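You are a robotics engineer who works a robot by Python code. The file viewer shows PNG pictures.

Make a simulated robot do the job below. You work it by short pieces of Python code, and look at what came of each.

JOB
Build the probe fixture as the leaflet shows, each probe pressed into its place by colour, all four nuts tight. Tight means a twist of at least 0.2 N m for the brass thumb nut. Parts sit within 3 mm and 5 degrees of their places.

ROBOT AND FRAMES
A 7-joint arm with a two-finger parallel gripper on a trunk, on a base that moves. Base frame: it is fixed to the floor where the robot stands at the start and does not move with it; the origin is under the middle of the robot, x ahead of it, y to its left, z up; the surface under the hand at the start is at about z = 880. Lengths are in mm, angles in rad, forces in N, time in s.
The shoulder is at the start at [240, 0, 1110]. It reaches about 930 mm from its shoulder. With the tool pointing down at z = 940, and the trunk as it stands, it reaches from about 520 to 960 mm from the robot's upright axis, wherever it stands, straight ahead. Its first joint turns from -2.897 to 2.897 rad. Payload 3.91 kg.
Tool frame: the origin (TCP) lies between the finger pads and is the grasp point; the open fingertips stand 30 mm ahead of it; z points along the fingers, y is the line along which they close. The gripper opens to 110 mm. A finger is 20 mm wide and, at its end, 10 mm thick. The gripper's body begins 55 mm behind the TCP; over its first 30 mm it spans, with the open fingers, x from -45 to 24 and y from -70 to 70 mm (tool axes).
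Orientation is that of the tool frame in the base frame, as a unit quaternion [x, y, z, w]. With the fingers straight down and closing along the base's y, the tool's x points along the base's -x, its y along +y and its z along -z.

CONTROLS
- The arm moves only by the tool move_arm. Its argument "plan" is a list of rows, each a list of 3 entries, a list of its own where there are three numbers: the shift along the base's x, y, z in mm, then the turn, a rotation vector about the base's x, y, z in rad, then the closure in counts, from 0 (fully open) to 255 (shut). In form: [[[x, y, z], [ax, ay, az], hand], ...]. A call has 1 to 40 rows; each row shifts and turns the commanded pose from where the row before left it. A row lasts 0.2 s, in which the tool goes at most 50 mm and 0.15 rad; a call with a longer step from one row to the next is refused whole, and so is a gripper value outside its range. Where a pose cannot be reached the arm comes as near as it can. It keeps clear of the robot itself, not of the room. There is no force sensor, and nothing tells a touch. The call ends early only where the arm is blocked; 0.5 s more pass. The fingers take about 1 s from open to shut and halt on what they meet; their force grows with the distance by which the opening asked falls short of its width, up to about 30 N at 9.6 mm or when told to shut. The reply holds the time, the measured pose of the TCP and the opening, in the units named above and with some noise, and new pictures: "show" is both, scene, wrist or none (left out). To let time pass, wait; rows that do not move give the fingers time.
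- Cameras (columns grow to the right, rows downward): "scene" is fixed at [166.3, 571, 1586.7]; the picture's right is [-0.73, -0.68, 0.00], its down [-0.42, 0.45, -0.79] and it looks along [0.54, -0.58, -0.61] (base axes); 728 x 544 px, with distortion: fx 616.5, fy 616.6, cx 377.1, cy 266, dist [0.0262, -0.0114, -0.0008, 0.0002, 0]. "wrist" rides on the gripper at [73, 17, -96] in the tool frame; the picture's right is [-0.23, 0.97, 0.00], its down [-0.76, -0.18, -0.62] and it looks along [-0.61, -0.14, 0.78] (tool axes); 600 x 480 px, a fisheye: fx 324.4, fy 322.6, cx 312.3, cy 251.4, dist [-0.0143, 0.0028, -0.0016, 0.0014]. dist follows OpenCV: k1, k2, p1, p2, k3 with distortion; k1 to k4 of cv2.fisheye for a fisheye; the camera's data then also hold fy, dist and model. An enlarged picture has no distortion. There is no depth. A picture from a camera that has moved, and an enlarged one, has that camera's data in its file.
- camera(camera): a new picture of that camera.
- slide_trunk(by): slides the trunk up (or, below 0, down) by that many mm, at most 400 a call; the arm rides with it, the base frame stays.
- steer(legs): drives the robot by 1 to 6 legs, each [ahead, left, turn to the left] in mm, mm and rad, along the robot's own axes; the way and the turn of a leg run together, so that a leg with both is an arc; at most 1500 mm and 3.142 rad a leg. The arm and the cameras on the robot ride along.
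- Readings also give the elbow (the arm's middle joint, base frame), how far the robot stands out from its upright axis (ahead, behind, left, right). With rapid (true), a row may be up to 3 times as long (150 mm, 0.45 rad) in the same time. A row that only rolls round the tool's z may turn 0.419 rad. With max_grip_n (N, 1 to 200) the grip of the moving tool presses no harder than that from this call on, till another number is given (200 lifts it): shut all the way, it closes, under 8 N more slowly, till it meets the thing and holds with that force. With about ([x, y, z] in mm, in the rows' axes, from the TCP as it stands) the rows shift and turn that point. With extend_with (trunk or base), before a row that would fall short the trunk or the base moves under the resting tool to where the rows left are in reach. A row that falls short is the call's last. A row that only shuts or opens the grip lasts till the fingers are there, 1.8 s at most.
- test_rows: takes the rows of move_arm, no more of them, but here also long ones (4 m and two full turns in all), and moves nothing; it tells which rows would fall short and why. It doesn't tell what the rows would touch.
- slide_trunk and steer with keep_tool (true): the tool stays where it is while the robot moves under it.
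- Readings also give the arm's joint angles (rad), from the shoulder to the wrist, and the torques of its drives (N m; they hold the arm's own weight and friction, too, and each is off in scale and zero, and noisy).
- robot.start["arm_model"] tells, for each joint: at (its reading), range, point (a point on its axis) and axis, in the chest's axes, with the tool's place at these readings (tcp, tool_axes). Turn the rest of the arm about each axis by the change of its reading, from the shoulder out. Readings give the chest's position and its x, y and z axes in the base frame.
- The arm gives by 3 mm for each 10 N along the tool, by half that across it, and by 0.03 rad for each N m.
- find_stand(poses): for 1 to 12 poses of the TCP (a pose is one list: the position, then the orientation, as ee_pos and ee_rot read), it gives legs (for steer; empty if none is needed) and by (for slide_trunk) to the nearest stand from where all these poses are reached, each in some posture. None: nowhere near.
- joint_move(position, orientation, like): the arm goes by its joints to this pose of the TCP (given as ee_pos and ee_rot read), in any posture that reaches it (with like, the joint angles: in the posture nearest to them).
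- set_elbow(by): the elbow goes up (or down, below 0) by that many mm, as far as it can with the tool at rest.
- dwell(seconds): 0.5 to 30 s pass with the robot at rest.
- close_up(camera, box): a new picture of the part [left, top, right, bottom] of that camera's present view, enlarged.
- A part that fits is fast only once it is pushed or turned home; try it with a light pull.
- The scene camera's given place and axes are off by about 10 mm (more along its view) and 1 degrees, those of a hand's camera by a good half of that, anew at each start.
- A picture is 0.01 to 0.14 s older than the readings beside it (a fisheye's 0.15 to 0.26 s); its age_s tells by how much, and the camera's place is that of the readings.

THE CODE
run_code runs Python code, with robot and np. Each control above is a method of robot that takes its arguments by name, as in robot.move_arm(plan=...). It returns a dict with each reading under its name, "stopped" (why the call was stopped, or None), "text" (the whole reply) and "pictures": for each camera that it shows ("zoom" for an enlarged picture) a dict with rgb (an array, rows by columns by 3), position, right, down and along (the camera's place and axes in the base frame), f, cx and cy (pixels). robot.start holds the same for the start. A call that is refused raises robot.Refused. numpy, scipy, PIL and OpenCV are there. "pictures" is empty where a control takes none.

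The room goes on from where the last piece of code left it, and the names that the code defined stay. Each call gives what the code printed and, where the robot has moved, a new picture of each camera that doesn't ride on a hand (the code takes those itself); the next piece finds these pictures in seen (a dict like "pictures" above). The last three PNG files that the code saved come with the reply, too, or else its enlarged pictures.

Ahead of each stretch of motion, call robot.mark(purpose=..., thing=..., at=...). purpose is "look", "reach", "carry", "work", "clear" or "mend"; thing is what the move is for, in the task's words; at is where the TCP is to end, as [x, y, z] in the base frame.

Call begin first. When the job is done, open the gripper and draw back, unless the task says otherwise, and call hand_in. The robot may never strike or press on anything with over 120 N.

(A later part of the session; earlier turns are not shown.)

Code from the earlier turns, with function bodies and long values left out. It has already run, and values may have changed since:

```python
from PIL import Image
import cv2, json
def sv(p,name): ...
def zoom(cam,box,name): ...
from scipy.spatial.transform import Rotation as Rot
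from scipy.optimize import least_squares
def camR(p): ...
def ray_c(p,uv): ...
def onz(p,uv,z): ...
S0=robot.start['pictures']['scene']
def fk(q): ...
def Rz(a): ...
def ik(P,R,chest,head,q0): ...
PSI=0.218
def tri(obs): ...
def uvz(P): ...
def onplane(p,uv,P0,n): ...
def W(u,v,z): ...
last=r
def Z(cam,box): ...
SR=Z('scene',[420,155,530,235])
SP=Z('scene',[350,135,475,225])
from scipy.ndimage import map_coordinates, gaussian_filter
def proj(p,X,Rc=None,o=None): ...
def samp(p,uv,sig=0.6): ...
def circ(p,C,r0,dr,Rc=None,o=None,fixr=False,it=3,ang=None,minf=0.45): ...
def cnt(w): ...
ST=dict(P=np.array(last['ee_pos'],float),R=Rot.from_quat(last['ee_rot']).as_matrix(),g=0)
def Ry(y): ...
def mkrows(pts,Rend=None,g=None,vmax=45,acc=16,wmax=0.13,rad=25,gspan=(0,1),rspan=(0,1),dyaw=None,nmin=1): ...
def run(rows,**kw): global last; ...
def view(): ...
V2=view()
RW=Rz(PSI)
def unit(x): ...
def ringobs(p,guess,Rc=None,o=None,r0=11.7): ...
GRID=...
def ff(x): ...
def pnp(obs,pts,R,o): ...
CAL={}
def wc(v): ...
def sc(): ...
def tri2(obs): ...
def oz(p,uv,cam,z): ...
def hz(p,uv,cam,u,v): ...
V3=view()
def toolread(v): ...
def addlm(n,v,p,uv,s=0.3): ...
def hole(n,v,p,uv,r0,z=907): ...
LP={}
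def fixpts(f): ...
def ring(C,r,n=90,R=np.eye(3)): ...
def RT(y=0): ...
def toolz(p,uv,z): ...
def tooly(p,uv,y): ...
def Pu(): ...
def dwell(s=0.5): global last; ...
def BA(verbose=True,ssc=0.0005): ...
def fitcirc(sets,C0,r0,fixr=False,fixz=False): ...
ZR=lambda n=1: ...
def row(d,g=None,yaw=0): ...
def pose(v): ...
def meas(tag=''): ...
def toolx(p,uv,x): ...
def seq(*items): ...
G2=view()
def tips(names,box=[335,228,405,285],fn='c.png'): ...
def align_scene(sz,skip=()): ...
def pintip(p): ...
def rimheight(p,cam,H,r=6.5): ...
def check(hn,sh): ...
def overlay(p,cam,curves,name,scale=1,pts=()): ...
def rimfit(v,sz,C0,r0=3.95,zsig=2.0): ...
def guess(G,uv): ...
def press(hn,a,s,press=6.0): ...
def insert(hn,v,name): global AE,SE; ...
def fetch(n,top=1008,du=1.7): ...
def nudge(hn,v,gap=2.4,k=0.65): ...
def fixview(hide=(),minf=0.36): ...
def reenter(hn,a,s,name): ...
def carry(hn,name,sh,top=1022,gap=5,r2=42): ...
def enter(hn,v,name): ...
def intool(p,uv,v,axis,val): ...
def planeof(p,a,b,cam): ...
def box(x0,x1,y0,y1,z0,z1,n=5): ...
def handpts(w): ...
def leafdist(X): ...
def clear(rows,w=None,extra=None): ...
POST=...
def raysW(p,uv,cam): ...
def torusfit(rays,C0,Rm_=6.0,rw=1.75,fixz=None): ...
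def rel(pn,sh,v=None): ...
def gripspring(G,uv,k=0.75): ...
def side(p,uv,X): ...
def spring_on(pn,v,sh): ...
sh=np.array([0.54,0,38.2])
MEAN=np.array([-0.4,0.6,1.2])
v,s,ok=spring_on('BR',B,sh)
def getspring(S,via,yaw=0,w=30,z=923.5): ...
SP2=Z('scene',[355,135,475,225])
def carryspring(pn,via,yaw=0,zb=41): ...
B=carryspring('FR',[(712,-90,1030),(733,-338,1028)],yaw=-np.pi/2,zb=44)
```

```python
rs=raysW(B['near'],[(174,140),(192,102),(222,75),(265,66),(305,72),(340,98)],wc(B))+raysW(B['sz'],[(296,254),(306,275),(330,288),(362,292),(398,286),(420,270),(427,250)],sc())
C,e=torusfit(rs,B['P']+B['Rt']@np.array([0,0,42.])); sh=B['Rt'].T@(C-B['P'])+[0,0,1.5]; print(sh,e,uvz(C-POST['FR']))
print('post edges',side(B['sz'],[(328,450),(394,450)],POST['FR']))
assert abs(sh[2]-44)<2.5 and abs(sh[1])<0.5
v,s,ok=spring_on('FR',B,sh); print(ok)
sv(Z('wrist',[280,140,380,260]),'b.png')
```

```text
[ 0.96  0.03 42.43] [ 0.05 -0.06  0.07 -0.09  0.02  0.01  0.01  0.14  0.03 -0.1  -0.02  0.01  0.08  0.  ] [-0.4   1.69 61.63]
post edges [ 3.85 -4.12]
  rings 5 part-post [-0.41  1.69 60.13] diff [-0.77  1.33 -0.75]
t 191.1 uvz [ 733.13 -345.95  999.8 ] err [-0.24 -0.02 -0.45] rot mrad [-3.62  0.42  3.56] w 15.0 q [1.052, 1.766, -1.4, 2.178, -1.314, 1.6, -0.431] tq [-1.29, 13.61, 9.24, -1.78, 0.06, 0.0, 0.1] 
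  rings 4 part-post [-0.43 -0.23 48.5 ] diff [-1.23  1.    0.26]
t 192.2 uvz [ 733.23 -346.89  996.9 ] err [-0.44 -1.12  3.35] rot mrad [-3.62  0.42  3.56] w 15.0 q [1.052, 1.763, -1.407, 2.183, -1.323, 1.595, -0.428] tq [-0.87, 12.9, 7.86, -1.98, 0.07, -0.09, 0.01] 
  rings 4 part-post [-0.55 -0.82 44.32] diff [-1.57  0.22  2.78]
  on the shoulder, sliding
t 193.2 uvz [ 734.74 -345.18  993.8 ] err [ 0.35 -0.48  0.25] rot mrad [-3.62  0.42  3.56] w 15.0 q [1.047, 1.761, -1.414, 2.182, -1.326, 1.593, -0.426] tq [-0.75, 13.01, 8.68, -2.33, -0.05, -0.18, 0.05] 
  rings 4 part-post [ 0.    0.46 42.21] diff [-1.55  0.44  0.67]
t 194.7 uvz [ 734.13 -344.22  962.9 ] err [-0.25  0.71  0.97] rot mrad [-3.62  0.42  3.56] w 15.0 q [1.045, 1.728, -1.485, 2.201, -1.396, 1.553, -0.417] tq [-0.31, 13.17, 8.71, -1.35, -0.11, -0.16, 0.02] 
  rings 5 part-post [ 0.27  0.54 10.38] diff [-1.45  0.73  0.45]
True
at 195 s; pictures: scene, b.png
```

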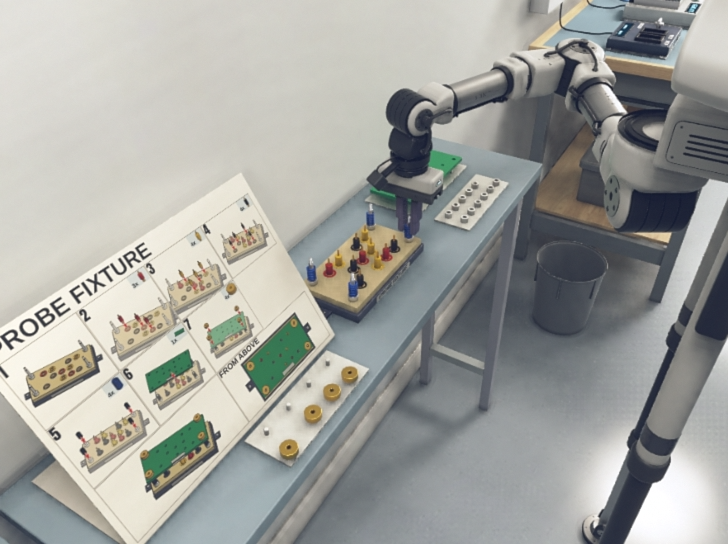

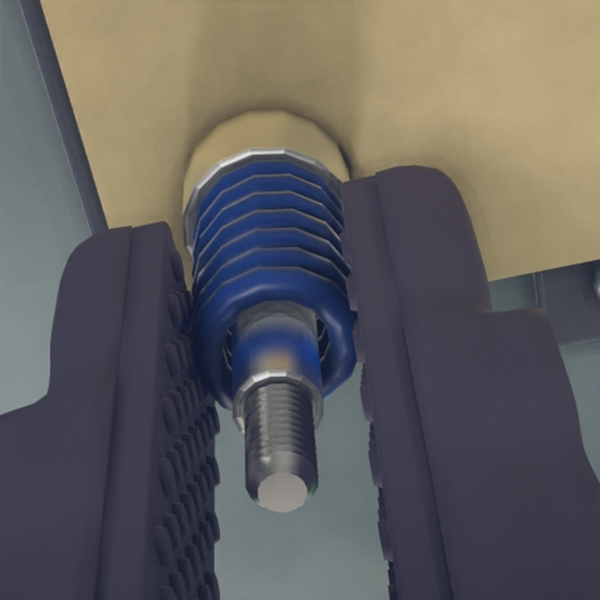

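```python
PG={n:np.array([32.*a,30.*b,0]) for n,(a,b) in GRID.items()}; PG.update({n:np.array([42.*a,98.*b,0]) for n,(a,b) in dict(BR=(1,-1),FR=(-1,-1),BL=(1,1),FL=(-1,1)).items()})
PRAD={n:(4.5 if n in POST else 3.8) for n in PG}
def plateobs(p,cam,Pp,Rp,dr=1.8,minf=0.55):
    out={}
    for n,x in PG.items():
        X=Pp+Rp@x; a=proj(p,X,*cam)[0]
        if not(5<a[0]<p['rgb'].shape[1]-5 and 5<a[1]<p['rgb'].shape[0]-5): continue
        c=circ(p,X,PRAD[n],dr,*cam,minf=minf)
        if c is not None and abs(c[1]-PRAD[n])<0.35 and c[3]<0.15: out[n]=ray_c(p,proj(p,c[0],*cam))[0]
    return out
def platefit(sets,Pp,Rp,tilt=1e-4,zs=None):
    def f(x):
        R=Rot.from_rotvec(x[3:]).as_matrix()@Rp; r=[np.cross(cam[0]@d,Pp+x[:3]+R@PG[n]-cam[1])/0.07 for ob,cam in sets for n,d in ob.items()]
        return np.concatenate(r+[R[:2,2]/tilt,[x[2]/(zs or 1e3)]])
    s=least_squares(f,np.zeros(6),loss='soft_l1',x_scale=[1,1,1,.01,.01,.01]); return Pp+s.x[:3],Rot.from_rotvec(s.x[3:]).as_matrix()@Rp,np.sqrt(np.mean(s.fun**2))*0.07
Pp=0.25*sum(LP[n] for n in ['pBL','pBR','pFL','pFR']); Rp=Rz(PSI+np.pi)
obS=plateobs(SP,sc(),Pp,Rp,2.5); ob2=plateobs(V2['plate'],wc(V2),Pp,Rp,2.5); ob3=plateobs(V3['plate'],wc(V3),Pp,Rp,2.5); print(len(obS),len(ob2),len(ob3))
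Pp,Rp,e=platefit([(obS,sc()),(ob2,wc(V2)),(ob3,wc(V3))],Pp,Rp); print(uvz(Pp),Rot.from_matrix(Rp@Rz(-PSI-np.pi)).as_rotvec()*1000,e)
def inplate(p,uv,cam,Pp,Rp,axis=2,val=0):
    d=ray_c(p,uv)@cam[0].T@Rp; o=Rp.T@(cam[1]-Pp); return o+d*((val-o[axis])/d[:,axis])[:,None]
def edge(p,cam,Pp,Rp,axis,pos,along,z=0,dr=2.5):
    rs=np.linspace(pos-dr,pos+dr,81); X=np.zeros((len(along),81,3)); X[:,:,axis]=rs[None]; X[:,:,1-axis]=np.array(along)[:,None]; X[:,:,2]=z
    I=samp(p,proj(p,Pp+X.reshape(-1,3)@Rp.T,*cam)).reshape(len(along),81,3); G=gaussian_filter(np.linalg.norm(np.gradient(I,axis=1),axis=2),(1,1.5))
    j=np.nan_to_num(G).argmax(1); return rs[j]
for nm,p,cam,ob in [('S',SP,sc(),obS),('V2',V2['plate'],wc(V2),ob2)]:
    R,o,e=pnp(ob,{n:Pp+Rp@x for n,x in PG.items()},*cam) if nm!='S' else (cam[0],cam[1],0)
    P1,R1_,e=platefit([(ob,(R,o))],Pp,Rp,zs=0.01)
    for ax,pos,al in [(0,55,np.linspace(-100,100,21)),(0,-55,np.r_[np.linspace(-100,-40,10),np.linspace(40,100,10)]),(1,115,np.linspace(-45,45,15)),(1,-115,np.linspace(-45,45,15))]:
        x=edge(p,(R,o),P1,R1_,ax,pos,al); print(nm,ax,pos,np.median(x).round(2),x.std().round(2))
print('corner z',inplate(SP,[(385,406),(385,425),(117,328),(117,345)],sc(),Pp,Rp,1,-115))
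print('stand',inplate(SP,[(408,415),(421,408),(421,392),(590,231),(602,224),(602,208)],sc(),Pp,Rp,2,-23))
print('tray',inplate(SP,[(85,393),(392,485),(677,190)],sc(),Pp,Rp,2,-23))
sv(Z('scene',[400,185,440,220]),'a.png')
```

```text
15 15 5
[ 838.87 -586.21  907.75] [-0.06 -0.07 -2.89] 0.036015438149521094
S 0 55 56.12 0.04
S 0 -55 -55.94 0.05
S 1 115 115.0 0.05
S 1 -115 -115.19 0.05
V2 0 55 56.12 0.03
V2 0 -55 -55.94 0.1
V2 1 115 114.88 0.07
V2 1 -115 -115.06 0.05
corner z [[  56.49 -115.      0.23]
 [  56.73 -115.     -7.68]
 [ -55.38 -115.     -0.55]
 [ -55.54 -115.     -7.89]]
stand [[ 49.93 -83.18 -23.  ]
 [ 51.85 -76.54 -23.  ]
 [ 46.73 -66.67 -23.  ]
 [ 49.47  73.52 -23.  ]
 [ 51.21  80.97 -23.  ]
 [ 45.67  92.77 -23.  ]]
tray [[ -61.34 -128.92  -23.  ]
 [  66.59 -127.44  -23.  ]
 [  65.66  121.13  -23.  ]]
at 195 s; pictures: a.png
```

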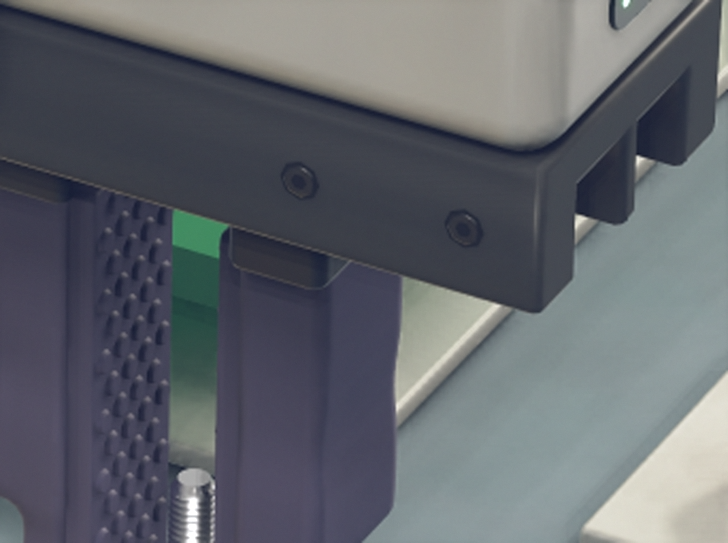

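```python
def crop(p,box,name,s=4):
    im=Image.fromarray(p['rgb']).crop(box); im=im.resize((im.width*s,im.height*s),Image.BICUBIC); im.save(name)
print('tray FR',tri2([(SP,(677,190),sc()),(V3['plate'],(38,299),wc(V3)),(V2['plate'],(82,274),wc(V2))]))
print('tray FL',tri2([(SP,(392,484),sc()),(V2['plate'],(459,188),wc(V2))]))
print('tray BL',tri2([(SP,(85,393),sc()),(V2['plate'],(583,358),wc(V2))]))
print('rack BR',tri2([(SR,(392,139),sc()),(V3['rack'],(263,481),wc(V3))]),'rack FR',tri2([(SR,(585,190),sc()),(V3['rack'],(110,299),wc(V3))]),'rack BL',tri2([(SR,(94,436),sc()),(V3['near'],(467,286),wc(V3))]))
print('table FR corner',tri2([(S0,(542,163),sc()),(G2['full'],(42,184),wc(G2))]))
print('table BR corner',tri2([(SP,(437,12),sc()),(V2['plate'],(199,455),wc(V2))]))
crop(V3['plate'],(0,180,600,400),'a.png',2); crop(SP,(350,150,728,500),'b.png',3); sv(Z('scene',[270,120,470,270]),'c.png')
```

```text
tray FR (array([ 773.16, -708.73,  883.57]), [0.42, 0.19, 0.3])
tray FL (array([ 774.5 , -462.17,  882.51]), [0.04, 0.04])
tray BL (array([ 905.55, -464.39,  880.29]), [0.85, 0.85])
rack BR (array([ 733.54, -682.93,  885.02]), [3.76, 3.76]) rack FR (array([ 658.8 , -681.61,  885.04]), [0.22, 0.22]) rack BL (array([ 737.95, -468.25,  882.33]), [0.29, 0.29])
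table FR corner (array([ 627.71, -815.88,  878.28]), [2.27, 2.27])
table BR corner (array([ 937.82, -815.81,  878.21]), [1.07, 1.07])
at 195 s; pictures: a.png, b.png, c.png
```

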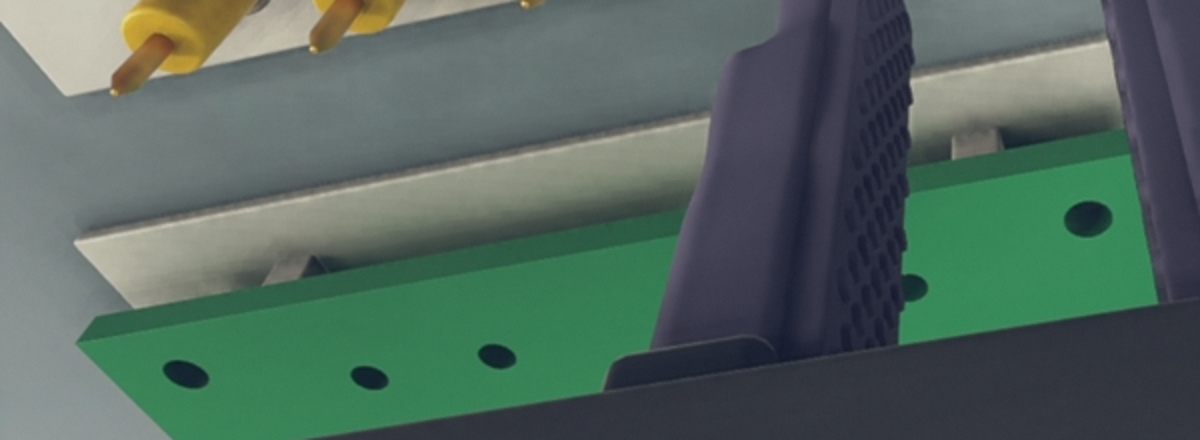

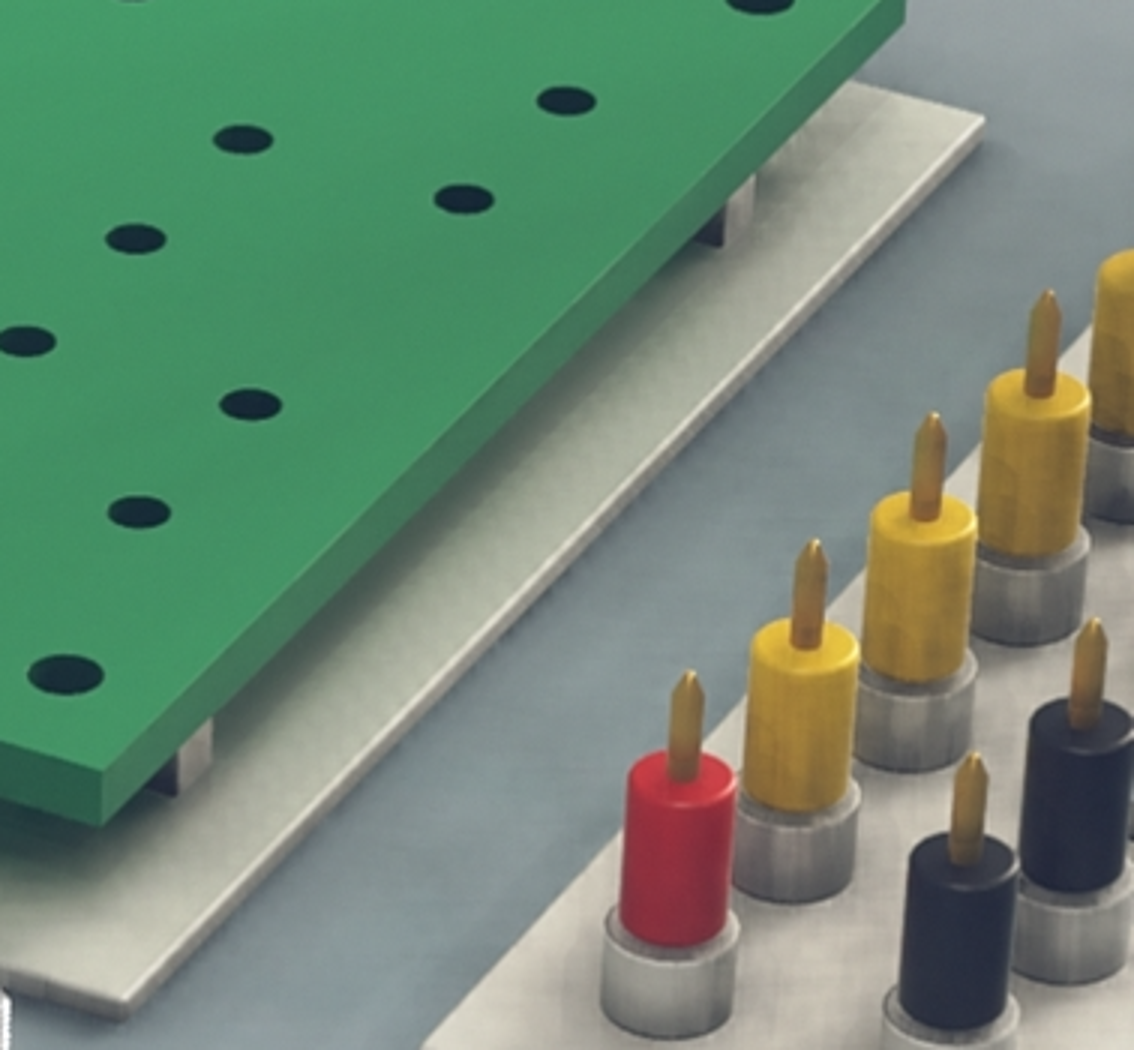

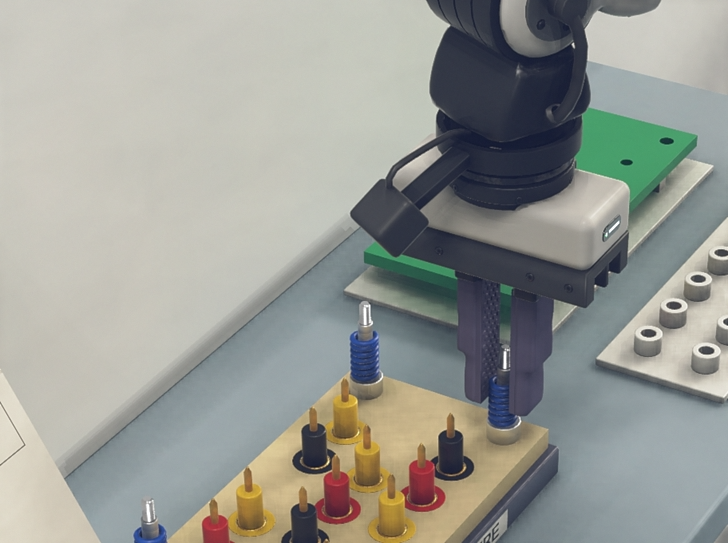

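```python
def Rv(a): return Rot.from_rotvec([0,a,0]).as_matrix()
RH=np.array([[0,0,1],[1,0,0],[0,1,0]],float)   # x left, y up, z ahead (bench frame)
def RP(beta,alpha=0,yaw=0): return RW@Rz(np.radians(yaw))@Rv(np.radians(beta))@Rz(np.radians(alpha))@RH
print(np.round(RP(90).T@Ry(-np.pi/2),3))
def legs(poses,P=None,R=None,g=0):
    P=ST['P'] if P is None else P; R=ST['R'] if R is None else R; out=[]
    for X,Q in poses:
        X=W(*X); out.append([(X-P).tolist(),Rot.from_matrix(Q@R.T).as_rotvec().tolist(),g]); P,R=X,Q
    return out
chest=np.array([323.8,-305.6,1110.]); q=np.array(last['joint angles'])
def follow(poses,q,chest=chest,P=None,R=None,n=8,verbose=True):
    P=ST['P'] if P is None else P; R=ST['R'] if R is None else R
    for X,Q in poses:
        X=W(*X); rv=Rot.from_matrix(Q@R.T).as_rotvec(); em=0
        for t in np.linspace(0,1,n+1)[1:]:
            q,e=ik(P+(X-P)*t,Rot.from_rotvec(rv*t).as_matrix()@R,chest,0.2146,q); em=max(em,e)
        pts=(chest+fk(q)[2]@Rz(0.2146).T)@RW
        if verbose: print(uvz(X),q,round(em,1),'elbow',pts[3],'wrist',pts[5])
        P,R=X,Q
    return q
for al in (0,20):
    print('alpha',al)
    poses=[((733,-344,1015),RP(90)),((740,-560,985),RP(30,al)),((745,-586,946),RP(15,al)),((770,-586,940),RP(15,al)),((770,-586,935),RP(16,al)),((750,-586,1000),RP(5,al)),((705,-246,995),RP(0,al)),((705,-246,969),RP(0,al)),((675,-246,969),RP(0,al)),
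       ((700,-246,1040),RP(45,al/2)),((765,-240,985),RP(70)),((765,-240,1030),RP(70)),((765,-246,1030),RP(70,0,-90)),((785,-246,1030),RP(70,0,-179.9)),((785,-246,965),RP(70,0,-179.9))]
    follow(poses,np.array(last['joint angles'])); print(robot.test_rows(plan=legs(poses))['text'])
```

```text
[[ 1. -0.  0.]
 [ 0.  1. -0.]
 [ 0.  0.  1.]]
alpha 0
[ 733. -344. 1015.] [ 1.05  1.79 -1.37  2.17 -1.28  1.62 -0.43] 0.0 elbow [ 552.61 -656.42 1193.83] wrist [ 732.92 -343.99 1220.  ]
[ 740. -560.  985.] [ 2.    1.21 -1.54  2.52 -2.28  0.96 -1.  ] 0.0 elbow [ 241.08 -689.79  983.99] wrist [ 562.42 -560.   1087.43]
[ 745. -586.  946.] [ 2.23  0.92 -1.77  2.44 -2.41  0.65 -1.31] 0.0 elbow [ 204.1  -613.43  887.18] wrist [ 546.96 -586.    998.98]
[ 770. -586.  940.] [ 2.14  0.89 -1.74  2.38 -2.46  0.67 -1.29] 0.0 elbow [ 230.53 -619.7   878.57] wrist [ 571.96 -586.    992.98]
[ 770. -586.  935.] [ 2.13  0.89 -1.74  2.38 -2.46  0.67 -1.29] 0.0 elbow [ 230.7  -620.85  879.74] wrist [ 572.92 -586.    991.43]
[ 750. -586. 1000.] [ 2.21  0.88 -1.69  2.46 -2.43  0.56 -1.3 ] 0.0 elbow [ 213.77 -608.66  876.13] wrist [ 545.77 -586.   1017.79]
[ 705. -246.  995.] [ 2.45  0.33 -2.57  2.57 -2.86  0.65 -1.62] 131.9 elbow [ 294.73 -438.58  759.45] wrist [ 581.4  -363.6   966.82]
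[ 705. -246.  969.] [ 2.45  0.4  -2.57  2.57 -2.86  0.61 -1.59] 131.5 elbow [ 275.4  -455.15  766.8 ] wrist [ 572.85 -369.3   953.77]
[ 675. -246.  969.] [ 2.43  0.49 -2.57  2.57 -2.86  0.51 -1.56] 144.8 elbow [ 253.79 -475.57  778.12] wrist [ 561.77 -375.52  939.18]
[ 700. -246. 1040.] [ 2.58 -0.33 -2.57  2.57 -2.86  2.01 -1.57] 154.5 elbow [ 482.29 -308.69  778.75] wrist [ 622.15 -366.2  1107.29]
[ 765. -240.  985.] [ 2.51 -0.19 -2.57  2.48 -2.86  2.01 -1.41] 162.2 elbow [ 438.54 -327.96  761.68] wrist [ 644.35 -345.21 1058.58]
[ 765. -240. 1030.] [ 2.52 -0.24 -2.57  2.5  -2.86  2.01 -1.42] 185.9 elbow [ 454.71 -317.84  767.54] wrist [ 641.66 -347.93 1075.68]
[ 765. -246. 1030.] [ 2.53 -0.07 -2.57  2.51 -2.86  2.01  0.11] 305.6 elbow [ 404.78 -354.26  752.77] wrist [ 629.52 -357.75 1036.11]
[ 785. -246. 1030.] [ 2.45 -0.33 -2.57  2.13 -2.86  2.01  1.93] 329.8 elbow [ 472.9  -291.83  778.62] wrist [ 742.66 -296.83 1019.47]
[ 785. -246.  965.] [ 2.44 -0.25 -2.57  2.11 -2.86  2.01  1.92] 304.8 elbow [ 451.48 -308.27  768.13] wrist [ 740.58 -297.24  985.17]
would fall short: row 3, 4, 5, 6, 7, 8, 9, 10, 11, 12, 13, 14, 15 (row 3: the arm would meet the robot's body; short by 32.0 mm and 0.175 rad; another posture of the arm reaches the last pose; with extend_with the robot looks for a place from which the rows are in reach)
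alpha 20
[ 733. -344. 1015.] [ 1.05  1.79 -1.37  2.17 -1.28  1.62 -0.43] 0.0 elbow [ 552.61 -656.42 1193.83] wrist [ 732.92 -343.99 1220.  ]
[ 740. -560.  985.] [ 2.02  1.04 -1.43  2.34 -1.68  0.96 -1.58] 0.0 elbow [ 245.2  -666.28  933.07] wrist [ 573.13 -630.11 1081.25]
[ 745. -586.  946.] [ 2.19  0.79 -1.58  2.25 -1.61  0.82 -2.04] 0.0 elbow [ 229.67 -598.27  857.71] wrist [ 558.91 -656.12  995.78]
[ 770. -586.  940.] [ 2.1   0.79 -1.56  2.2  -1.65  0.79 -2.02] 0.0 elbow [ 250.55 -608.27  857.91] wrist [ 583.91 -656.12  989.78]
[ 770. -586.  935.] [ 2.1   0.8  -1.56  2.2  -1.66  0.8  -2.01] 0.0 elbow [ 250.13 -609.36  859.11] wrist [ 584.8  -656.12  988.02]
[ 750. -586. 1000.] [ 2.15  0.75 -1.48  2.27 -1.54  0.76 -2.12] 0.0 elbow [ 244.07 -594.62  848.14] wrist [ 558.09 -656.12 1016.71]
[ 705. -246.  995.] [ 2.32  0.4  -2.57  2.57 -2.86  0.57 -1.58] 67.9 elbow [ 287.32 -463.54  766.63] wrist [ 571.29 -340.85  954.02]
[ 705. -246.  969.] [ 2.31  0.48 -2.57  2.57 -2.86  0.52 -1.55] 66.6 elbow [ 269.38 -484.29  776.89] wrist [ 562.05 -348.8   940.56]
[ 675. -246.  969.] [ 2.29  0.58 -2.57  2.57 -2.86  0.39 -1.52] 79.3 elbow [ 249.31 -511.78  793.43] wrist [ 549.15 -358.03  924.81]
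[ 700. -246. 1040.] [ 2.52 -0.35 -2.57  2.57 -2.86  2.01 -1.53] 114.5 elbow [ 483.6  -298.11  781.37] wrist [ 621.6  -351.21 1111.43]
[ 765. -240.  985.] [ 2.51 -0.19 -2.57  2.48 -2.86  2.01 -1.41] 162.2 elbow [ 438.54 -327.96  761.68] wrist [ 644.35 -345.21 1058.58]
[ 765. -240. 1030.] [ 2.52 -0.24 -2.57  2.5  -2.86  2.01 -1.42] 185.9 elbow [ 454.71 -317.84  767.54] wrist [ 641.66 -347.93 1075.68]
[ 765. -246. 1030.] [ 2.53 -0.07 -2.57  2.51 -2.86  2.01  0.11] 305.6 elbow [ 404.78 -354.26  752.77] wrist [ 629.52 -357.75 1036.11]
[ 785. -246. 1030.] [ 2.45 -0.33 -2.57  2.13 -2.86  2.01  1.93] 329.8 elbow [ 472.9  -291.83  778.62] wrist [ 742.66 -296.83 1019.47]
[ 785. -246.  965.] [ 2.44 -0.25 -2.57  2.11 -2.86  2.01  1.92] 304.8 elbow [ 451.48 -308.27  768.13] wrist [ 740.58 -297.24  985.17]
would fall short: row 7, 8, 9, 10, 11, 12, 13, 14, 15 (row 7: joint 4 at its end (1 is at the shoulder); short by 230.0 mm and 0.052 rad; another posture of the arm reaches the last pose; with extend_with the robot looks for a place from which the rows are in reach)
at 195 s; pictures: scene
```

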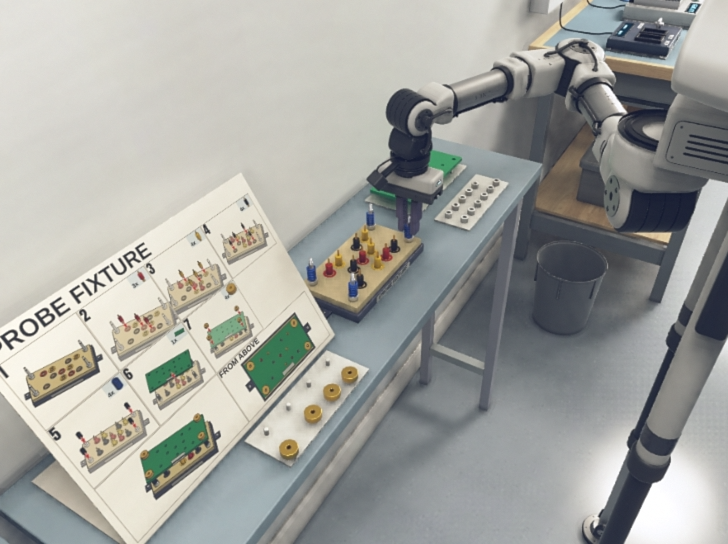

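```python
BETA=17.; WP=71.
def tcp_for_pad(L,up=0,beta=BETA,w=WP):
    "TCP (bench frame) with the lower pad's tip L mm past the plate's front edge, its face 1.5 mm under that edge"
    R=RW.T@RP(beta); E=np.array([uvz(Pp)[0]-56,uvz(Pp)[1],uvz(Pp)[2]-8-1.5+up]); return E+L*R[:,2]-R@np.array([0,-w/2,30])
print(tcp_for_pad(-12),tcp_for_pad(15))
for du,dv in [(-160,-50),(-140,-80),(-180,-40)]:
    print(du,dv); ch=chest+W(du,dv,0); P0=W(733+du,-344+dv,1020)
    q=follow([((733,-344,1020),RP(90))],np.array(last['joint angles']),verbose=False)
    poses=[(tcp_for_pad(-60,40),RP(30)),(tcp_for_pad(-12),RP(BETA)),(tcp_for_pad(15),RP(BETA)),((765,-586,995),RP(3)),((699,-238,995),RP(0)),((699,-238,969),RP(0)),((670,-238,969),RP(0)),((690,-238,1040),RP(65))]
    follow(poses,q,ch,P0,RP(90))
```

```text
[ 753.09 -586.21  944.48] [ 778.91 -586.21  936.58]
-160 -50
[ 707.18 -586.21  998.51] [ 1.57  1.37 -1.5   2.24 -2.39  0.94 -0.75] 0.0 elbow [ 225.23 -771.91 1040.3 ] wrist [ 529.61 -586.21 1100.94]
[ 753.09 -586.21  944.48] [ 1.54  1.09 -1.61  2.11 -2.81  0.73 -0.74] 0.0 elbow [ 233.88 -736.86  943.56] wrist [ 557.02 -586.21 1004.34]
[ 778.91 -586.21  936.58] [ 1.47  1.09 -1.59  2.02 -2.82  0.7  -0.73] 0.0 elbow [ 256.46 -732.51  942.78] wrist [ 582.84 -586.21  996.44]
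[ 765. -586.  995.] [ 1.5   0.78 -1.4   2.1  -2.86  0.63 -1.03] 0.0 elbow [ 241.86 -672.56  857.58] wrist [ 560.28 -586.   1005.65]
[ 699. -238.  995.] [-1.74  1.22  1.77  2.26 -2.86  0.54 -3.  ] 1.9 elbow [168.   -82.1  979.58] wrist [ 493.87 -238.4   993.02]
[ 699. -238.  969.] [-1.76  1.16  1.81  2.23 -2.81  0.51 -2.98] 0.4 elbow [163.35 -91.92 957.37] wrist [ 494.   -238.01  968.92]
[ 670. -238.  969.] [-1.85  1.16  1.85  2.3  -2.8   0.5  -2.98] 0.0 elbow [132.57 -96.04 957.09] wrist [ 465.   -238.01  968.92]
[ 690. -238. 1040.] [-1.8   1.64  2.06  2.4  -2.86  0.63 -3.  ] 298.8 elbow [ 138.14  -60.85 1116.55] wrist [ 422.35 -233.33  974.13]
-140 -80
[ 707.18 -586.21  998.51] [ 1.57  1.4  -1.52  2.33 -2.45  0.99 -0.63] 0.0 elbow [ 245.18 -803.59 1049.41] wrist [ 529.61 -586.21 1100.94]
[ 753.09 -586.21  944.48] [ 1.56  1.01 -1.61  2.21 -2.86  0.82 -0.76] 0.0 elbow [ 247.88 -752.72  917.68] wrist [ 557.02 -586.21 1004.34]
[ 778.91 -586.21  936.58] [ 1.49  0.97 -1.57  2.12 -2.86  0.8  -0.81] 0.0 elbow [ 269.07 -742.51  907.42] wrist [ 582.84 -586.21  996.44]
[ 765. -586.  995.] [ 1.5   0.6  -1.36  2.2  -2.86  0.73 -1.19] 0.0 elbow [ 259.27 -656.24  817.86] wrist [ 560.28 -586.   1005.65]
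[ 699. -238.  995.] [-1.84  1.22  1.78  2.26 -2.86  0.44 -3.  ] 4.0 elbow [ 153.87 -115.7   980.57] wrist [ 493.77 -238.86  990.97]
[ 699. -238.  969.] [-1.86  1.17  1.81  2.23 -2.83  0.41 -2.98] 2.5 elbow [ 150.68 -124.55  961.01] wrist [ 494.   -238.01  968.92]
[ 670. -238.  969.] [-1.96  1.17  1.85  2.3  -2.82  0.39 -2.97] 0.0 elbow [ 119.42 -131.57  961.63] wrist [ 465.   -238.01  968.92]
[ 690. -238. 1040.] [-1.9   1.73  2.05  2.38 -2.86  0.47 -3.  ] 292.4 elbow [ 125.92  -99.55 1152.58] wrist [ 423.35 -223.84  988.58]
-180 -40
[ 707.18 -586.21  998.51] [ 1.53  1.37 -1.49  2.16 -2.37  0.91 -0.78] 0.0 elbow [ 218.39 -760.53 1041.25] wrist [ 529.61 -586.21 1100.94]
[ 753.09 -586.21  944.48] [ 1.49  1.1  -1.57  2.03 -2.78  0.7  -0.76] 0.0 elbow [ 228.54 -726.31  947.06] wrist [ 557.02 -586.21 1004.34]
[ 778.91 -586.21  936.58] [ 1.42  1.1  -1.56  1.95 -2.79  0.67 -0.76] 0.0 elbow [ 251.01 -721.26  946.9 ] wrist [ 582.84 -586.21  996.44]
[ 765. -586.  995.] [ 1.45  0.83 -1.37  2.03 -2.86  0.6  -1.  ] 0.0 elbow [ 235.81 -672.35  871.23] wrist [ 560.28 -586.   1005.65]
[ 699. -238.  995.] [-1.67  1.21  1.75  2.22 -2.86  0.57 -3.  ] 2.2 elbow [173.04 -72.14 977.66] wrist [ 493.86 -238.44  992.72]
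[ 699. -238.  969.] [-1.68  1.15  1.79  2.19 -2.81  0.54 -2.99] 0.7 elbow [168.37 -81.07 956.85] wrist [ 494.   -238.01  968.92]
[ 670. -238.  969.] [-1.78  1.15  1.83  2.27 -2.8   0.54 -2.98] 0.0 elbow [138.42 -83.16 955.67] wrist [ 465.   -238.01  968.92]
[ 690. -238. 1040.] [-1.73  1.58  2.05  2.36 -2.86  0.68 -3.  ] 303.8 elbow [ 143.72  -48.28 1095.87] wrist [ 425.14 -235.2   966.76]
at 195 s; pictures: none, as the robot has not moved
```

```python
def trial(du,dv,alpha=0):
    sh=np.array([du,dv,0.])
    poses=[(tcp_for_pad(-50,30),RP(28,alpha)),(tcp_for_pad(-12),RP(BETA,alpha)),(tcp_for_pad(15),RP(BETA,alpha)),((775,-586,965),RP(14,alpha)),((755,-570,995),RP(0,alpha)),((699,-238,995),RP(0,alpha)),((699,-238,969),RP(0,alpha)),((670,-238,969),RP(0,alpha)),((680,-238,1040),RP(65))]
    poses=[((733,-344,1020),RP(90))]+[(np.array(X)-sh,Q) for X,Q in poses]
    return robot.test_rows(plan=legs(poses))['text']
for du,dv in [(-160,0),(-160,100),(-160,180),(-160,240),(-110,180),(-110,260),(-200,100),(-200,160),(-60,280),(-80,320)]:
    print(du,dv,trial(du,dv)[:170])
```

```text
-160 0 would fall short: row 7, 10 (row 7: joint 5 at its end (1 is at the shoulder); short by 214.0 mm and 0.0 rad; another posture of the arm reaches the last pose; with exten
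-160 100 would fall short: row 7, 10 (row 7: joint 5 at its end (1 is at the shoulder); short by 105.0 mm and 0.0 rad; another posture of the arm reaches the last pose; with exten
-160 180 would fall short: row 7, 10 (row 7: joint 5 at its end (1 is at the shoulder); short by 23.0 mm and 0.0 rad; another posture of the arm reaches the last pose; with extend
-160 240 every row is in reach
-110 180 would fall short: row 9, 10 (row 9: joint 4 at its end (1 is at the shoulder); short by 9.0 mm and 0.0 rad; another posture of the arm reaches the last pose; with extend_
-110 260 every row is in reach
-200 100 would fall short: row 7, 10 (row 7: joint 5 at its end (1 is at the shoulder); short by 104.0 mm and 0.0 rad; another posture of the arm reaches the last pose; with exten
-200 160 would fall short: row 7, 10 (row 7: joint 5 at its end (1 is at the shoulder); short by 54.0 mm and 0.0 rad; another posture of the arm reaches the last pose; with extend
-60 280 would fall short: row 9, 10 (row 9: joint 4 at its end (1 is at the shoulder); short by 10.0 mm and 0.0 rad; another posture of the arm reaches the last pose; with extend
-80 320 every row is in reach
at 195 s; pictures: scene
```

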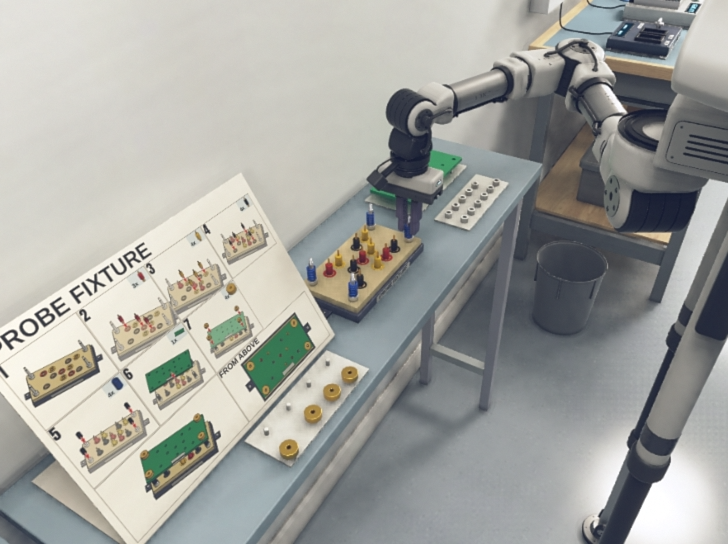

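```python
print(trial(-125,255)[:100])
c=Pu(); robot.mark(purpose='clear',thing='spring',at=W(c[0],c[1],1020).tolist())
run(seq(('g',cnt(WP)),mkrows([W(c[0],c[1],1020)],acc=14,g=cnt(WP))))
robot.mark(purpose='reach',thing='plate (stand for its edge)',at=W(c[0],c[1],1020).tolist())
r=robot.steer(legs=[[-125.,255.,0.]],keep_tool=True); last=r; print(r['text']); print(uvz(r['ee_pos']),uvz(r['elbow']))
```

```text
every row is in reach
t 196.9 uvz [ 732.42 -344.05 1021.1 ] err [-1.96  0.88  1.1 ] rot mrad [-3.62  0.42  3.56] w 71.4 q [1.047, 1.784, -1.351, 2.161, -1.272, 1.635, -0.431] tq [-0.9, 12.85, 8.55, -2.42, -0.06, -0.06, 0.06] 
clock: 203.1
ee_pos: [792.6, -175.5, 1023.3]
ee_rot: [0.622, 0.783, -0.002, 0.002]
gripper_width: 71.4
joint angles: [1.194, 1.723, -1.433, 1.524, -1.429, 1.716, -1.229]
joint torques: [-0.17, 18.44, 9.81, -1.07, -0.1, -0.07, 0.07]
elbow: [473.5, -336.3, 1166.9]
trunk travel left (down, up): [-626.0, 56.0]
robot x, y, heading: [12.0, -113.7, 0.225]
stands out: [805.0, 340.0, 340.0, 382.0]
chest position: [149.4, -84.6, 1109.8]
chest axes: [[0.976, 0.2176, 0.0], [-0.2176, 0.976, 0.0001], [0.0, -0.0001, 1.0]]
[ 735.88 -342.77 1023.3 ] [ 389.56 -430.75 1166.9 ]
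at 203 s; pictures: scene
```

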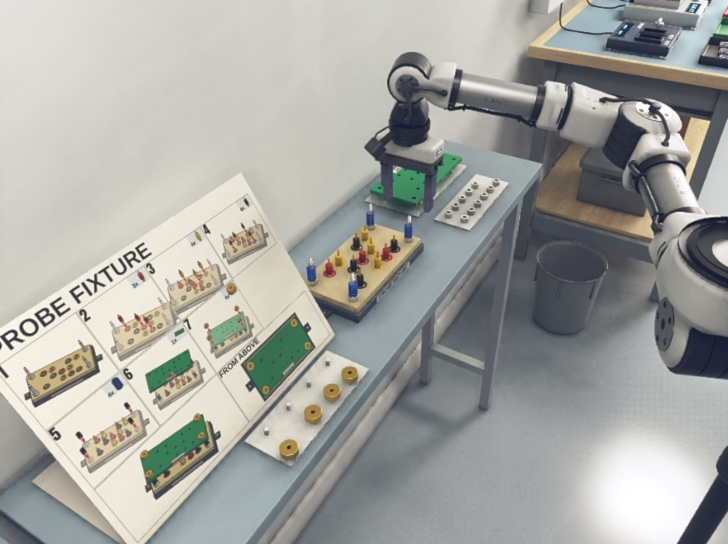

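```python
v=fixview(); print(len(v['obs']),pose(v),'PnP',uvz(v['P']),'read',uvz(last['ee_pos']),'cmd',Pu(),uvz(Rot.from_matrix(v['Rt']@RP(90).T).as_rotvec())*1000,uvz(Rot.from_matrix(Rot.from_quat(last['ee_rot']).as_matrix()@RP(90).T).as_rotvec())*1000)
ST['P']=0.5*(v['P']+np.array(last['ee_pos']))-W(-0.4,0.5,1.0); ST['R']=v['Rt'].copy()
def mkpath(poses,g=None,vmax=45,acc=14,wmax=0.12,rad=25,gfrom=0.0,about=None):
    "smooth rows through poses [(bench xyz, R)]; position and turn share one progress"
    Ps=[ST['P']]+[W(*X) for X,_ in poses]; Rs=[ST['R']]+[Q for _,Q in poses]; K=vmax/wmax
    rv=[np.zeros(3)]
    for a,b in zip(Rs[:-1],Rs[1:]): rv.append(Rot.from_matrix(b@a.T).as_rotvec())
    L=np.array([max(np.linalg.norm(Ps[i+1]-Ps[i]),K*np.linalg.norm(rv[i+1]),1e-6) for i in range(len(poses))]); S=np.r_[0,np.cumsum(L)]
    def at(s):
        s=np.clip(s,0,S[-1]); i=min(np.searchsorted(S,s,side='right')-1,len(L)-1); t=(s-S[i])/L[i]
        return Ps[i]+t*(Ps[i+1]-Ps[i]),Rot.from_rotvec(t*rv[i+1]).as_matrix()@Rs[i]
    n=1
    while True:
        k=np.arange(n); vv=np.minimum(np.minimum((k+0.6)*acc,(n-k-0.4)*acc),vmax)
        if vv.sum()>=S[-1]: break
        n+=1
    ss=np.r_[0,np.cumsum(vv)]/vv.sum()*S[-1]; Q=[]
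    for s in ss:
        h=min(rad,s,S[-1]-s); pr=[at(s+d) for d in np.linspace(-h,h,7)]
        Q.append((np.mean([p for p,_ in pr],0),Rot.from_matrix([r for _,r in pr]).mean().as_matrix()))
    g1=ST['g'] if g is None else g
    return [[(Q[i+1][0]-Q[i][0]).tolist(),Rot.from_matrix(Q[i+1][1]@Q[i][1].T).as_rotvec().tolist(),int(g1 if (i+1)/n>gfrom else ST['g'])] for i in range(n)]
def sweep(rows,w,extra=None):
    P=ST['P'].copy(); R=ST['R'].copy(); H=handpts(w) if extra is None else np.r_[handpts(w),extra]; out=[]
    for s,a,g in rows:
        for k in range(3):
            P=P+np.array(s)/3; R=Rot.from_rotvec(np.array(a)/3).as_matrix()@R; out.append((P+H@R.T)@RW)
    return np.array(out)
def boxdist(X,b):
    d=np.maximum(np.array(b[0::2])-X,X-np.array(b[1::2])); return (np.linalg.norm(np.clip(d,0,None),axis=-1)+np.clip(d.max(-1),None,0)).min()
OBST=dict(table=(625,940,-818,600,840,880),cupsB=(709,726,-636,-482,880,894.5),cupsF=(673,690,-670,-482,880,894.5),stand=(773,905,-710,-461,880,883),plate=(782.9,895,-701,-471,899.7,907.8),
          fixture=(712,838,-368,-125,880,909.6),probes=(736,814,-313,-179,909,944),pFR=(725,741,-352,-336,909,965),pBR=(809,825,-352,-336,909,965),pFL=(725,741,-156,-140,909,965),pBL=(809,825,-156,-140,909,965),wall=(938,999,-2000,2000,0,2000))
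def gaps(rows,w,extra=None,skip=()):
    X=sweep(rows,w,extra).reshape(-1,3); return {k:round(float(boxdist(X,b)),1) for k,b in OBST.items() if k not in skip and boxdist(X,b)<40},round(float(leafdist(X)[0]),1)
T=tcp_for_pad(-16,5)
rows=mkpath([((722,-470,1022),RP(58)),(tcp_for_pad(-50,32),RP(26)),(T,RP(BETA))]); print(len(rows),gaps(rows,WP),robot.test_rows(plan=rows)['text'])
chest=np.array(last['chest position']); _=follow([((722,-470,1022),RP(58)),(tcp_for_pad(-50,32),RP(26)),(T,RP(BETA)),((755,-570,995),RP(0)),((699,-238,969),RP(0))],np.array(last['joint angles']),chest)
```

```text
5 0.004751270820555641 PnP [ 735.35 -341.08 1021.23] read [ 735.88 -342.77 1023.3 ] cmd [ 734.38 -344.93 1020.  ] [-6.2   2.81  9.18] [-5.62  0.62 10.19]
14 ({'table': 17.4, 'cupsB': 9.6, 'cupsF': 19.7, 'stand': 16.8, 'plate': 14.7, 'pFR': 25.6, 'pBR': 37.5}, 175.7) every row is in reach
[ 722. -470. 1022.] [ 1.56  1.53 -1.31  1.69 -1.65  1.28 -1.45] 0.0 elbow [ 263.87 -475.05 1102.64] wrist [ 613.3  -470.   1195.81]
[ 716.75 -586.21  987.59] [ 1.71  1.15 -1.2   1.56 -1.65  0.84 -1.97] 0.0 elbow [ 213.77 -450.12  973.81] wrist [ 532.46 -586.21 1077.38]
[ 749.26 -586.21  950.65] [ 1.64  1.01 -1.17  1.47 -1.6   0.69 -2.17] 0.0 elbow [ 237.69 -428.86  929.88] wrist [ 553.19 -586.21 1010.51]
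[ 755. -570.  995.] [ 1.61  0.87 -1.04  1.53 -1.44  0.56 -2.41] 0.0 elbow [ 247.02 -402.3   890.59] wrist [ 550.   -570.    994.92]
[ 699. -238.  969.] [ 2.15  0.35 -1.87  2.4  -2.74  0.68 -1.54] 0.0 elbow [ 193.21 -229.31  768.28] wrist [ 494.   -238.    968.92]
at 203 s; pictures: scene, 1208_zoom.png, 1209_zoom.png, 1210_zoom.png
```

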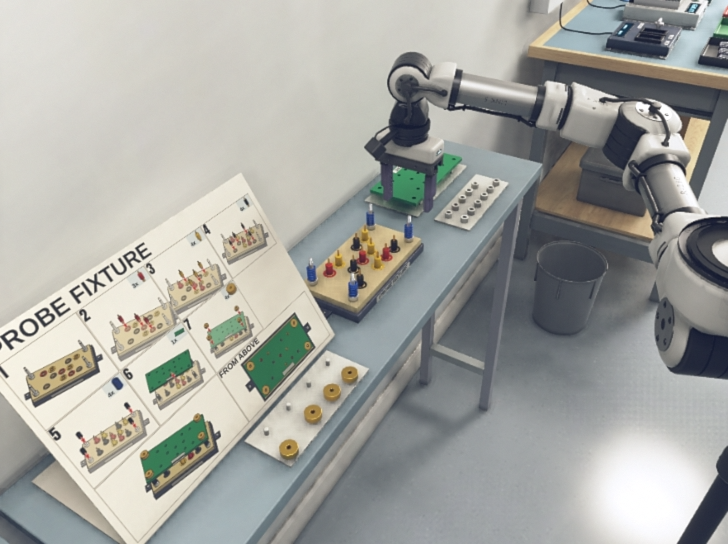

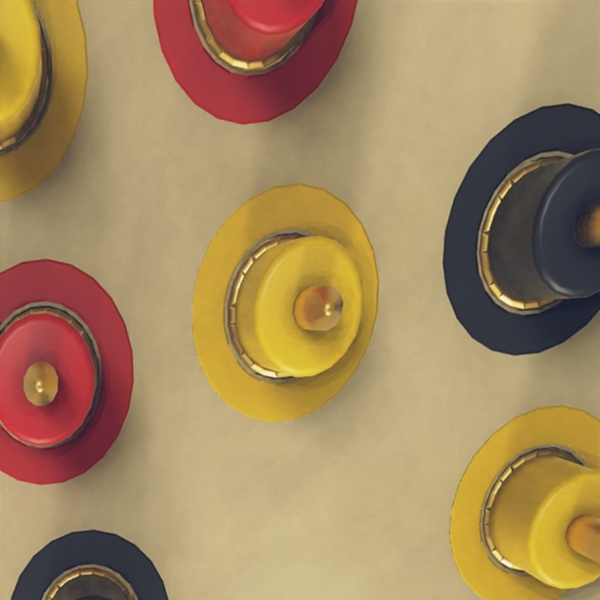

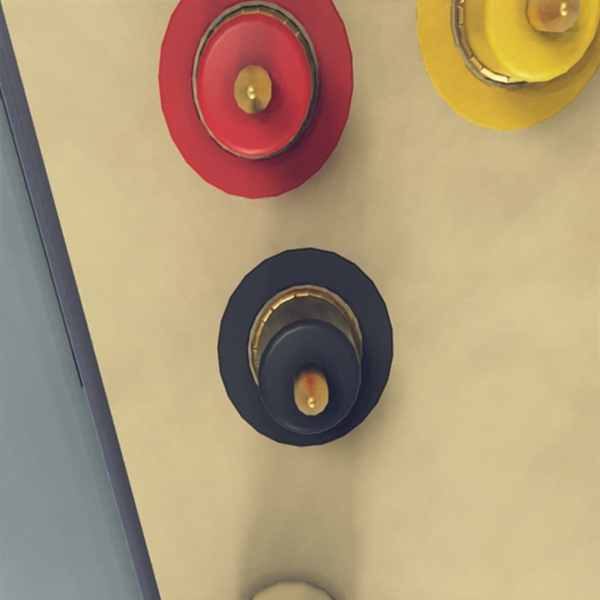

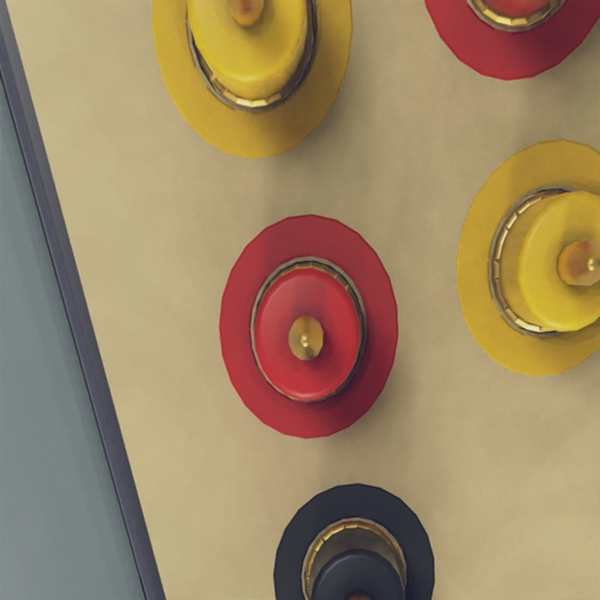

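```python
T=tcp_for_pad(-16,5)
robot.mark(purpose='reach',thing='plate, front edge',at=W(*tcp_for_pad(15)).tolist())
run(seq(rows,3)); print(uvz(last['elbow']))
def plateview(Pq,Rq,fn=None):
    "hand pose from the plate's holes in the wrist camera"
    v=view(); v['P'],v['Rt']=toolread(v); return v
v=plateview(Pp,Rp); sv(v['full'],'a.png'); v['z']=Z('wrist',[140,90,340,290]); sv(v['z'],'b.png'); v['s']=Z('scene',[410,150,490,215]); sv(v['s'],'c.png')
```

```text
t 206.6 uvz [ 748.22 -586.71  951.9 ] err [-1.04 -0.5   1.25] rot mrad [ 2.63 -2.1   4.48] w 71.4 q [1.655, 1.031, -1.196, 1.464, -1.562, 0.668, -2.182] tq [-0.13, 18.73, 8.94, 4.16, 0.3, -1.01, 0.11] 
[ 232.44 -430.77  939.1 ]
at 207 s; pictures: scene, a.png, b.png, c.png
```

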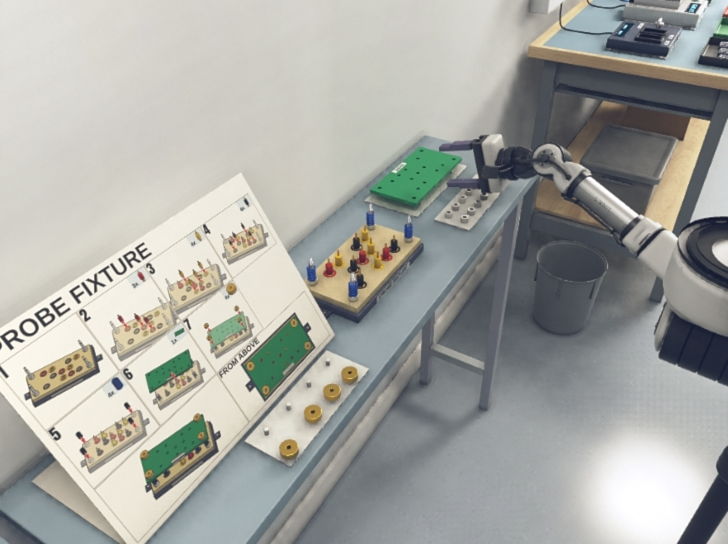

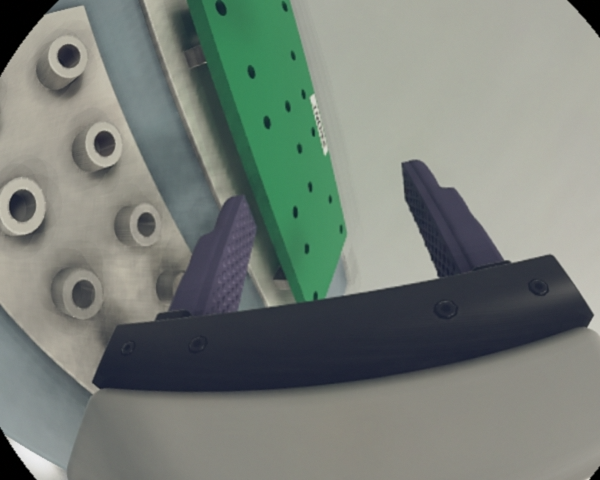

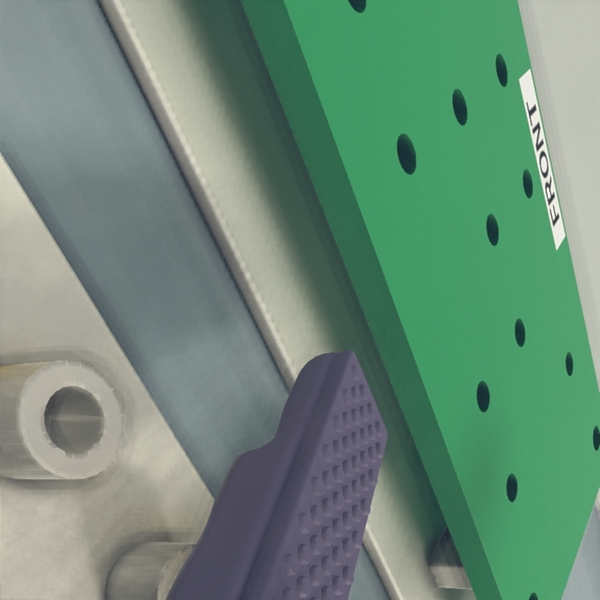

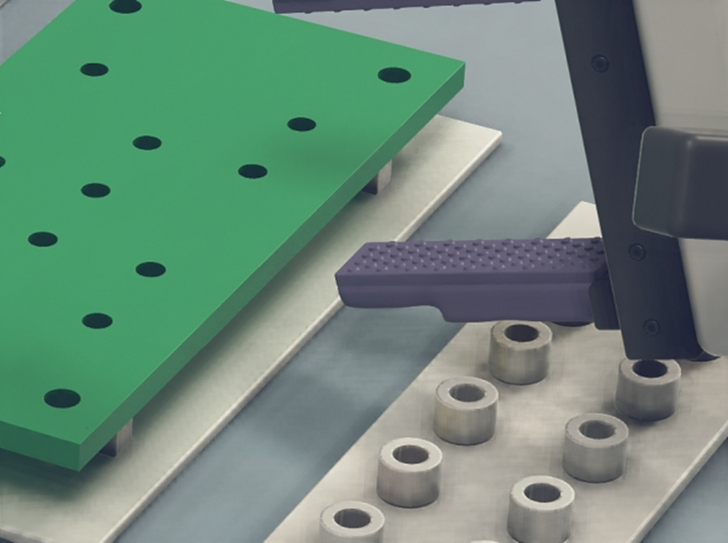

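```python
def pobs(v,Pq,Rq,dr=2.5):
    "rays to the plate's holes, each from its own enlargement"
    cam=wc(v); out={}
    for n,x in PG.items():
        X=Pq+Rq@x; a=proj(v['full'],X,*cam)[0]
        if not(12<a[0]<588 and 6<a[1]<290): continue
        z=Z('wrist',[max(0,a[0]-50),max(0,a[1]-50),min(600,a[0]+50),a[1]+50])
        b=proj(z,X,*cam)[0]; I=z['rgb'].astype(float); g=I[...,1]
        # dark blob nearest the predicted place
        m=(g<0.62*np.median(g[max(0,int(b[1])-60):int(b[1])+60,max(0,int(b[0])-60):int(b[0])+60])).astype(np.uint8)
        k,lab,st,ce=cv2.connectedComponentsWithStats(m); rr=proj(z,ring(X,PRAD[n],24,Rq),*cam); area=cv2.contourArea(rr.astype(np.float32))
        cand=[(np.linalg.norm(ce[i]-b),i) for i in range(1,k) if 0.6*area<st[i,4]<1.4*area]
        if not cand or min(cand)[0]>60: continue
        i=min(cand)[1]; M=cv2.moments(rr.astype(np.float32)); bias=np.array([M['m10'],M['m01']])/M['m00']-b
        out[n]=ray_c(z,ce[i]-bias)[0]
    return out
def handfromplate(v,Pq,Rq):
    ob=pobs(v,Pq,Rq); R,o,e=pnp(ob,{n:Pq+Rq@x for n,x in PG.items()},*wc(v)); v['Rt']=R@CAL['R'].T; v['P']=o-v['Rt']@CAL['t']; v['pob']=ob; return len(ob),round(e,3)
print(handfromplate(v,Pp,Rp),uvz(v['P']),Pu(),uvz(Rot.from_matrix(v['Rt']@RP(BETA).T).as_rotvec())*1000)
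def padinfo(v,w):
    A=v['P']+v['Rt']@np.array([0,-w/2,30]); E=Pp+Rp@np.array([56,0,-8]); d=v['Rt'].T@(E-A)
    print('pad tip',uvz(A),'edge ahead of tip',round(d[2],2),'edge above pad',round(d[1],2),'side',round(d[0],2),'finger bottom z',round((A-10*v['Rt'][:,1])[2],2)); return d
d=padinfo(v,last['gripper_width'])
print('tray edge',tri2([(v['s'],(500,131),sc()),(V3['plate'],(38,299),wc(V3))]))
PLs=[planeof(v['z'],(113,0),(300,392),wc(v)),planeof(v['s'],(500,132),(103,537),sc())]
for vv in (-520,-620):
    A=np.array([n@RW for n,_ in PLs]); x=np.linalg.solve(A[:,[0,2]],np.array([dd for _,dd in PLs])-A[:,1]*vv); print('tray edge u,z',x)
E=np.array([Pp+Rp@np.array([56,y,z]) for y in np.linspace(-115,115,200) for z in (0,-8)])
overlay(v['z'],wc(v),[(E,'red')],'a.png',scale=2)
F=np.array([v['P']+v['Rt']@np.array([x,-last['gripper_width']/2-1,z]) for x in (-10,10) for z in np.linspace(-30,30,60)])
overlay(v['s'],sc(),[(E,'red'),(F,'cyan')],'b.png')
```

```text
(14, np.float64(0.032)) [ 745.73 -586.85  951.84] [ 749.26 -586.21  950.65] [ 0.8  -3.17  3.46]
pad tip [ 764.11 -586.75  908.98] edge ahead of tip 20.63 edge above pad -3.41 side 0.63 finger bottom z 899.41
tray edge (array([ 772.2 , -706.64,  885.61]), [0.49, 0.49])
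tray edge u,z [776.43 881.11]
tray edge u,z [776.16 880.9 ]
at 207 s; pictures: a.png, b.png
```

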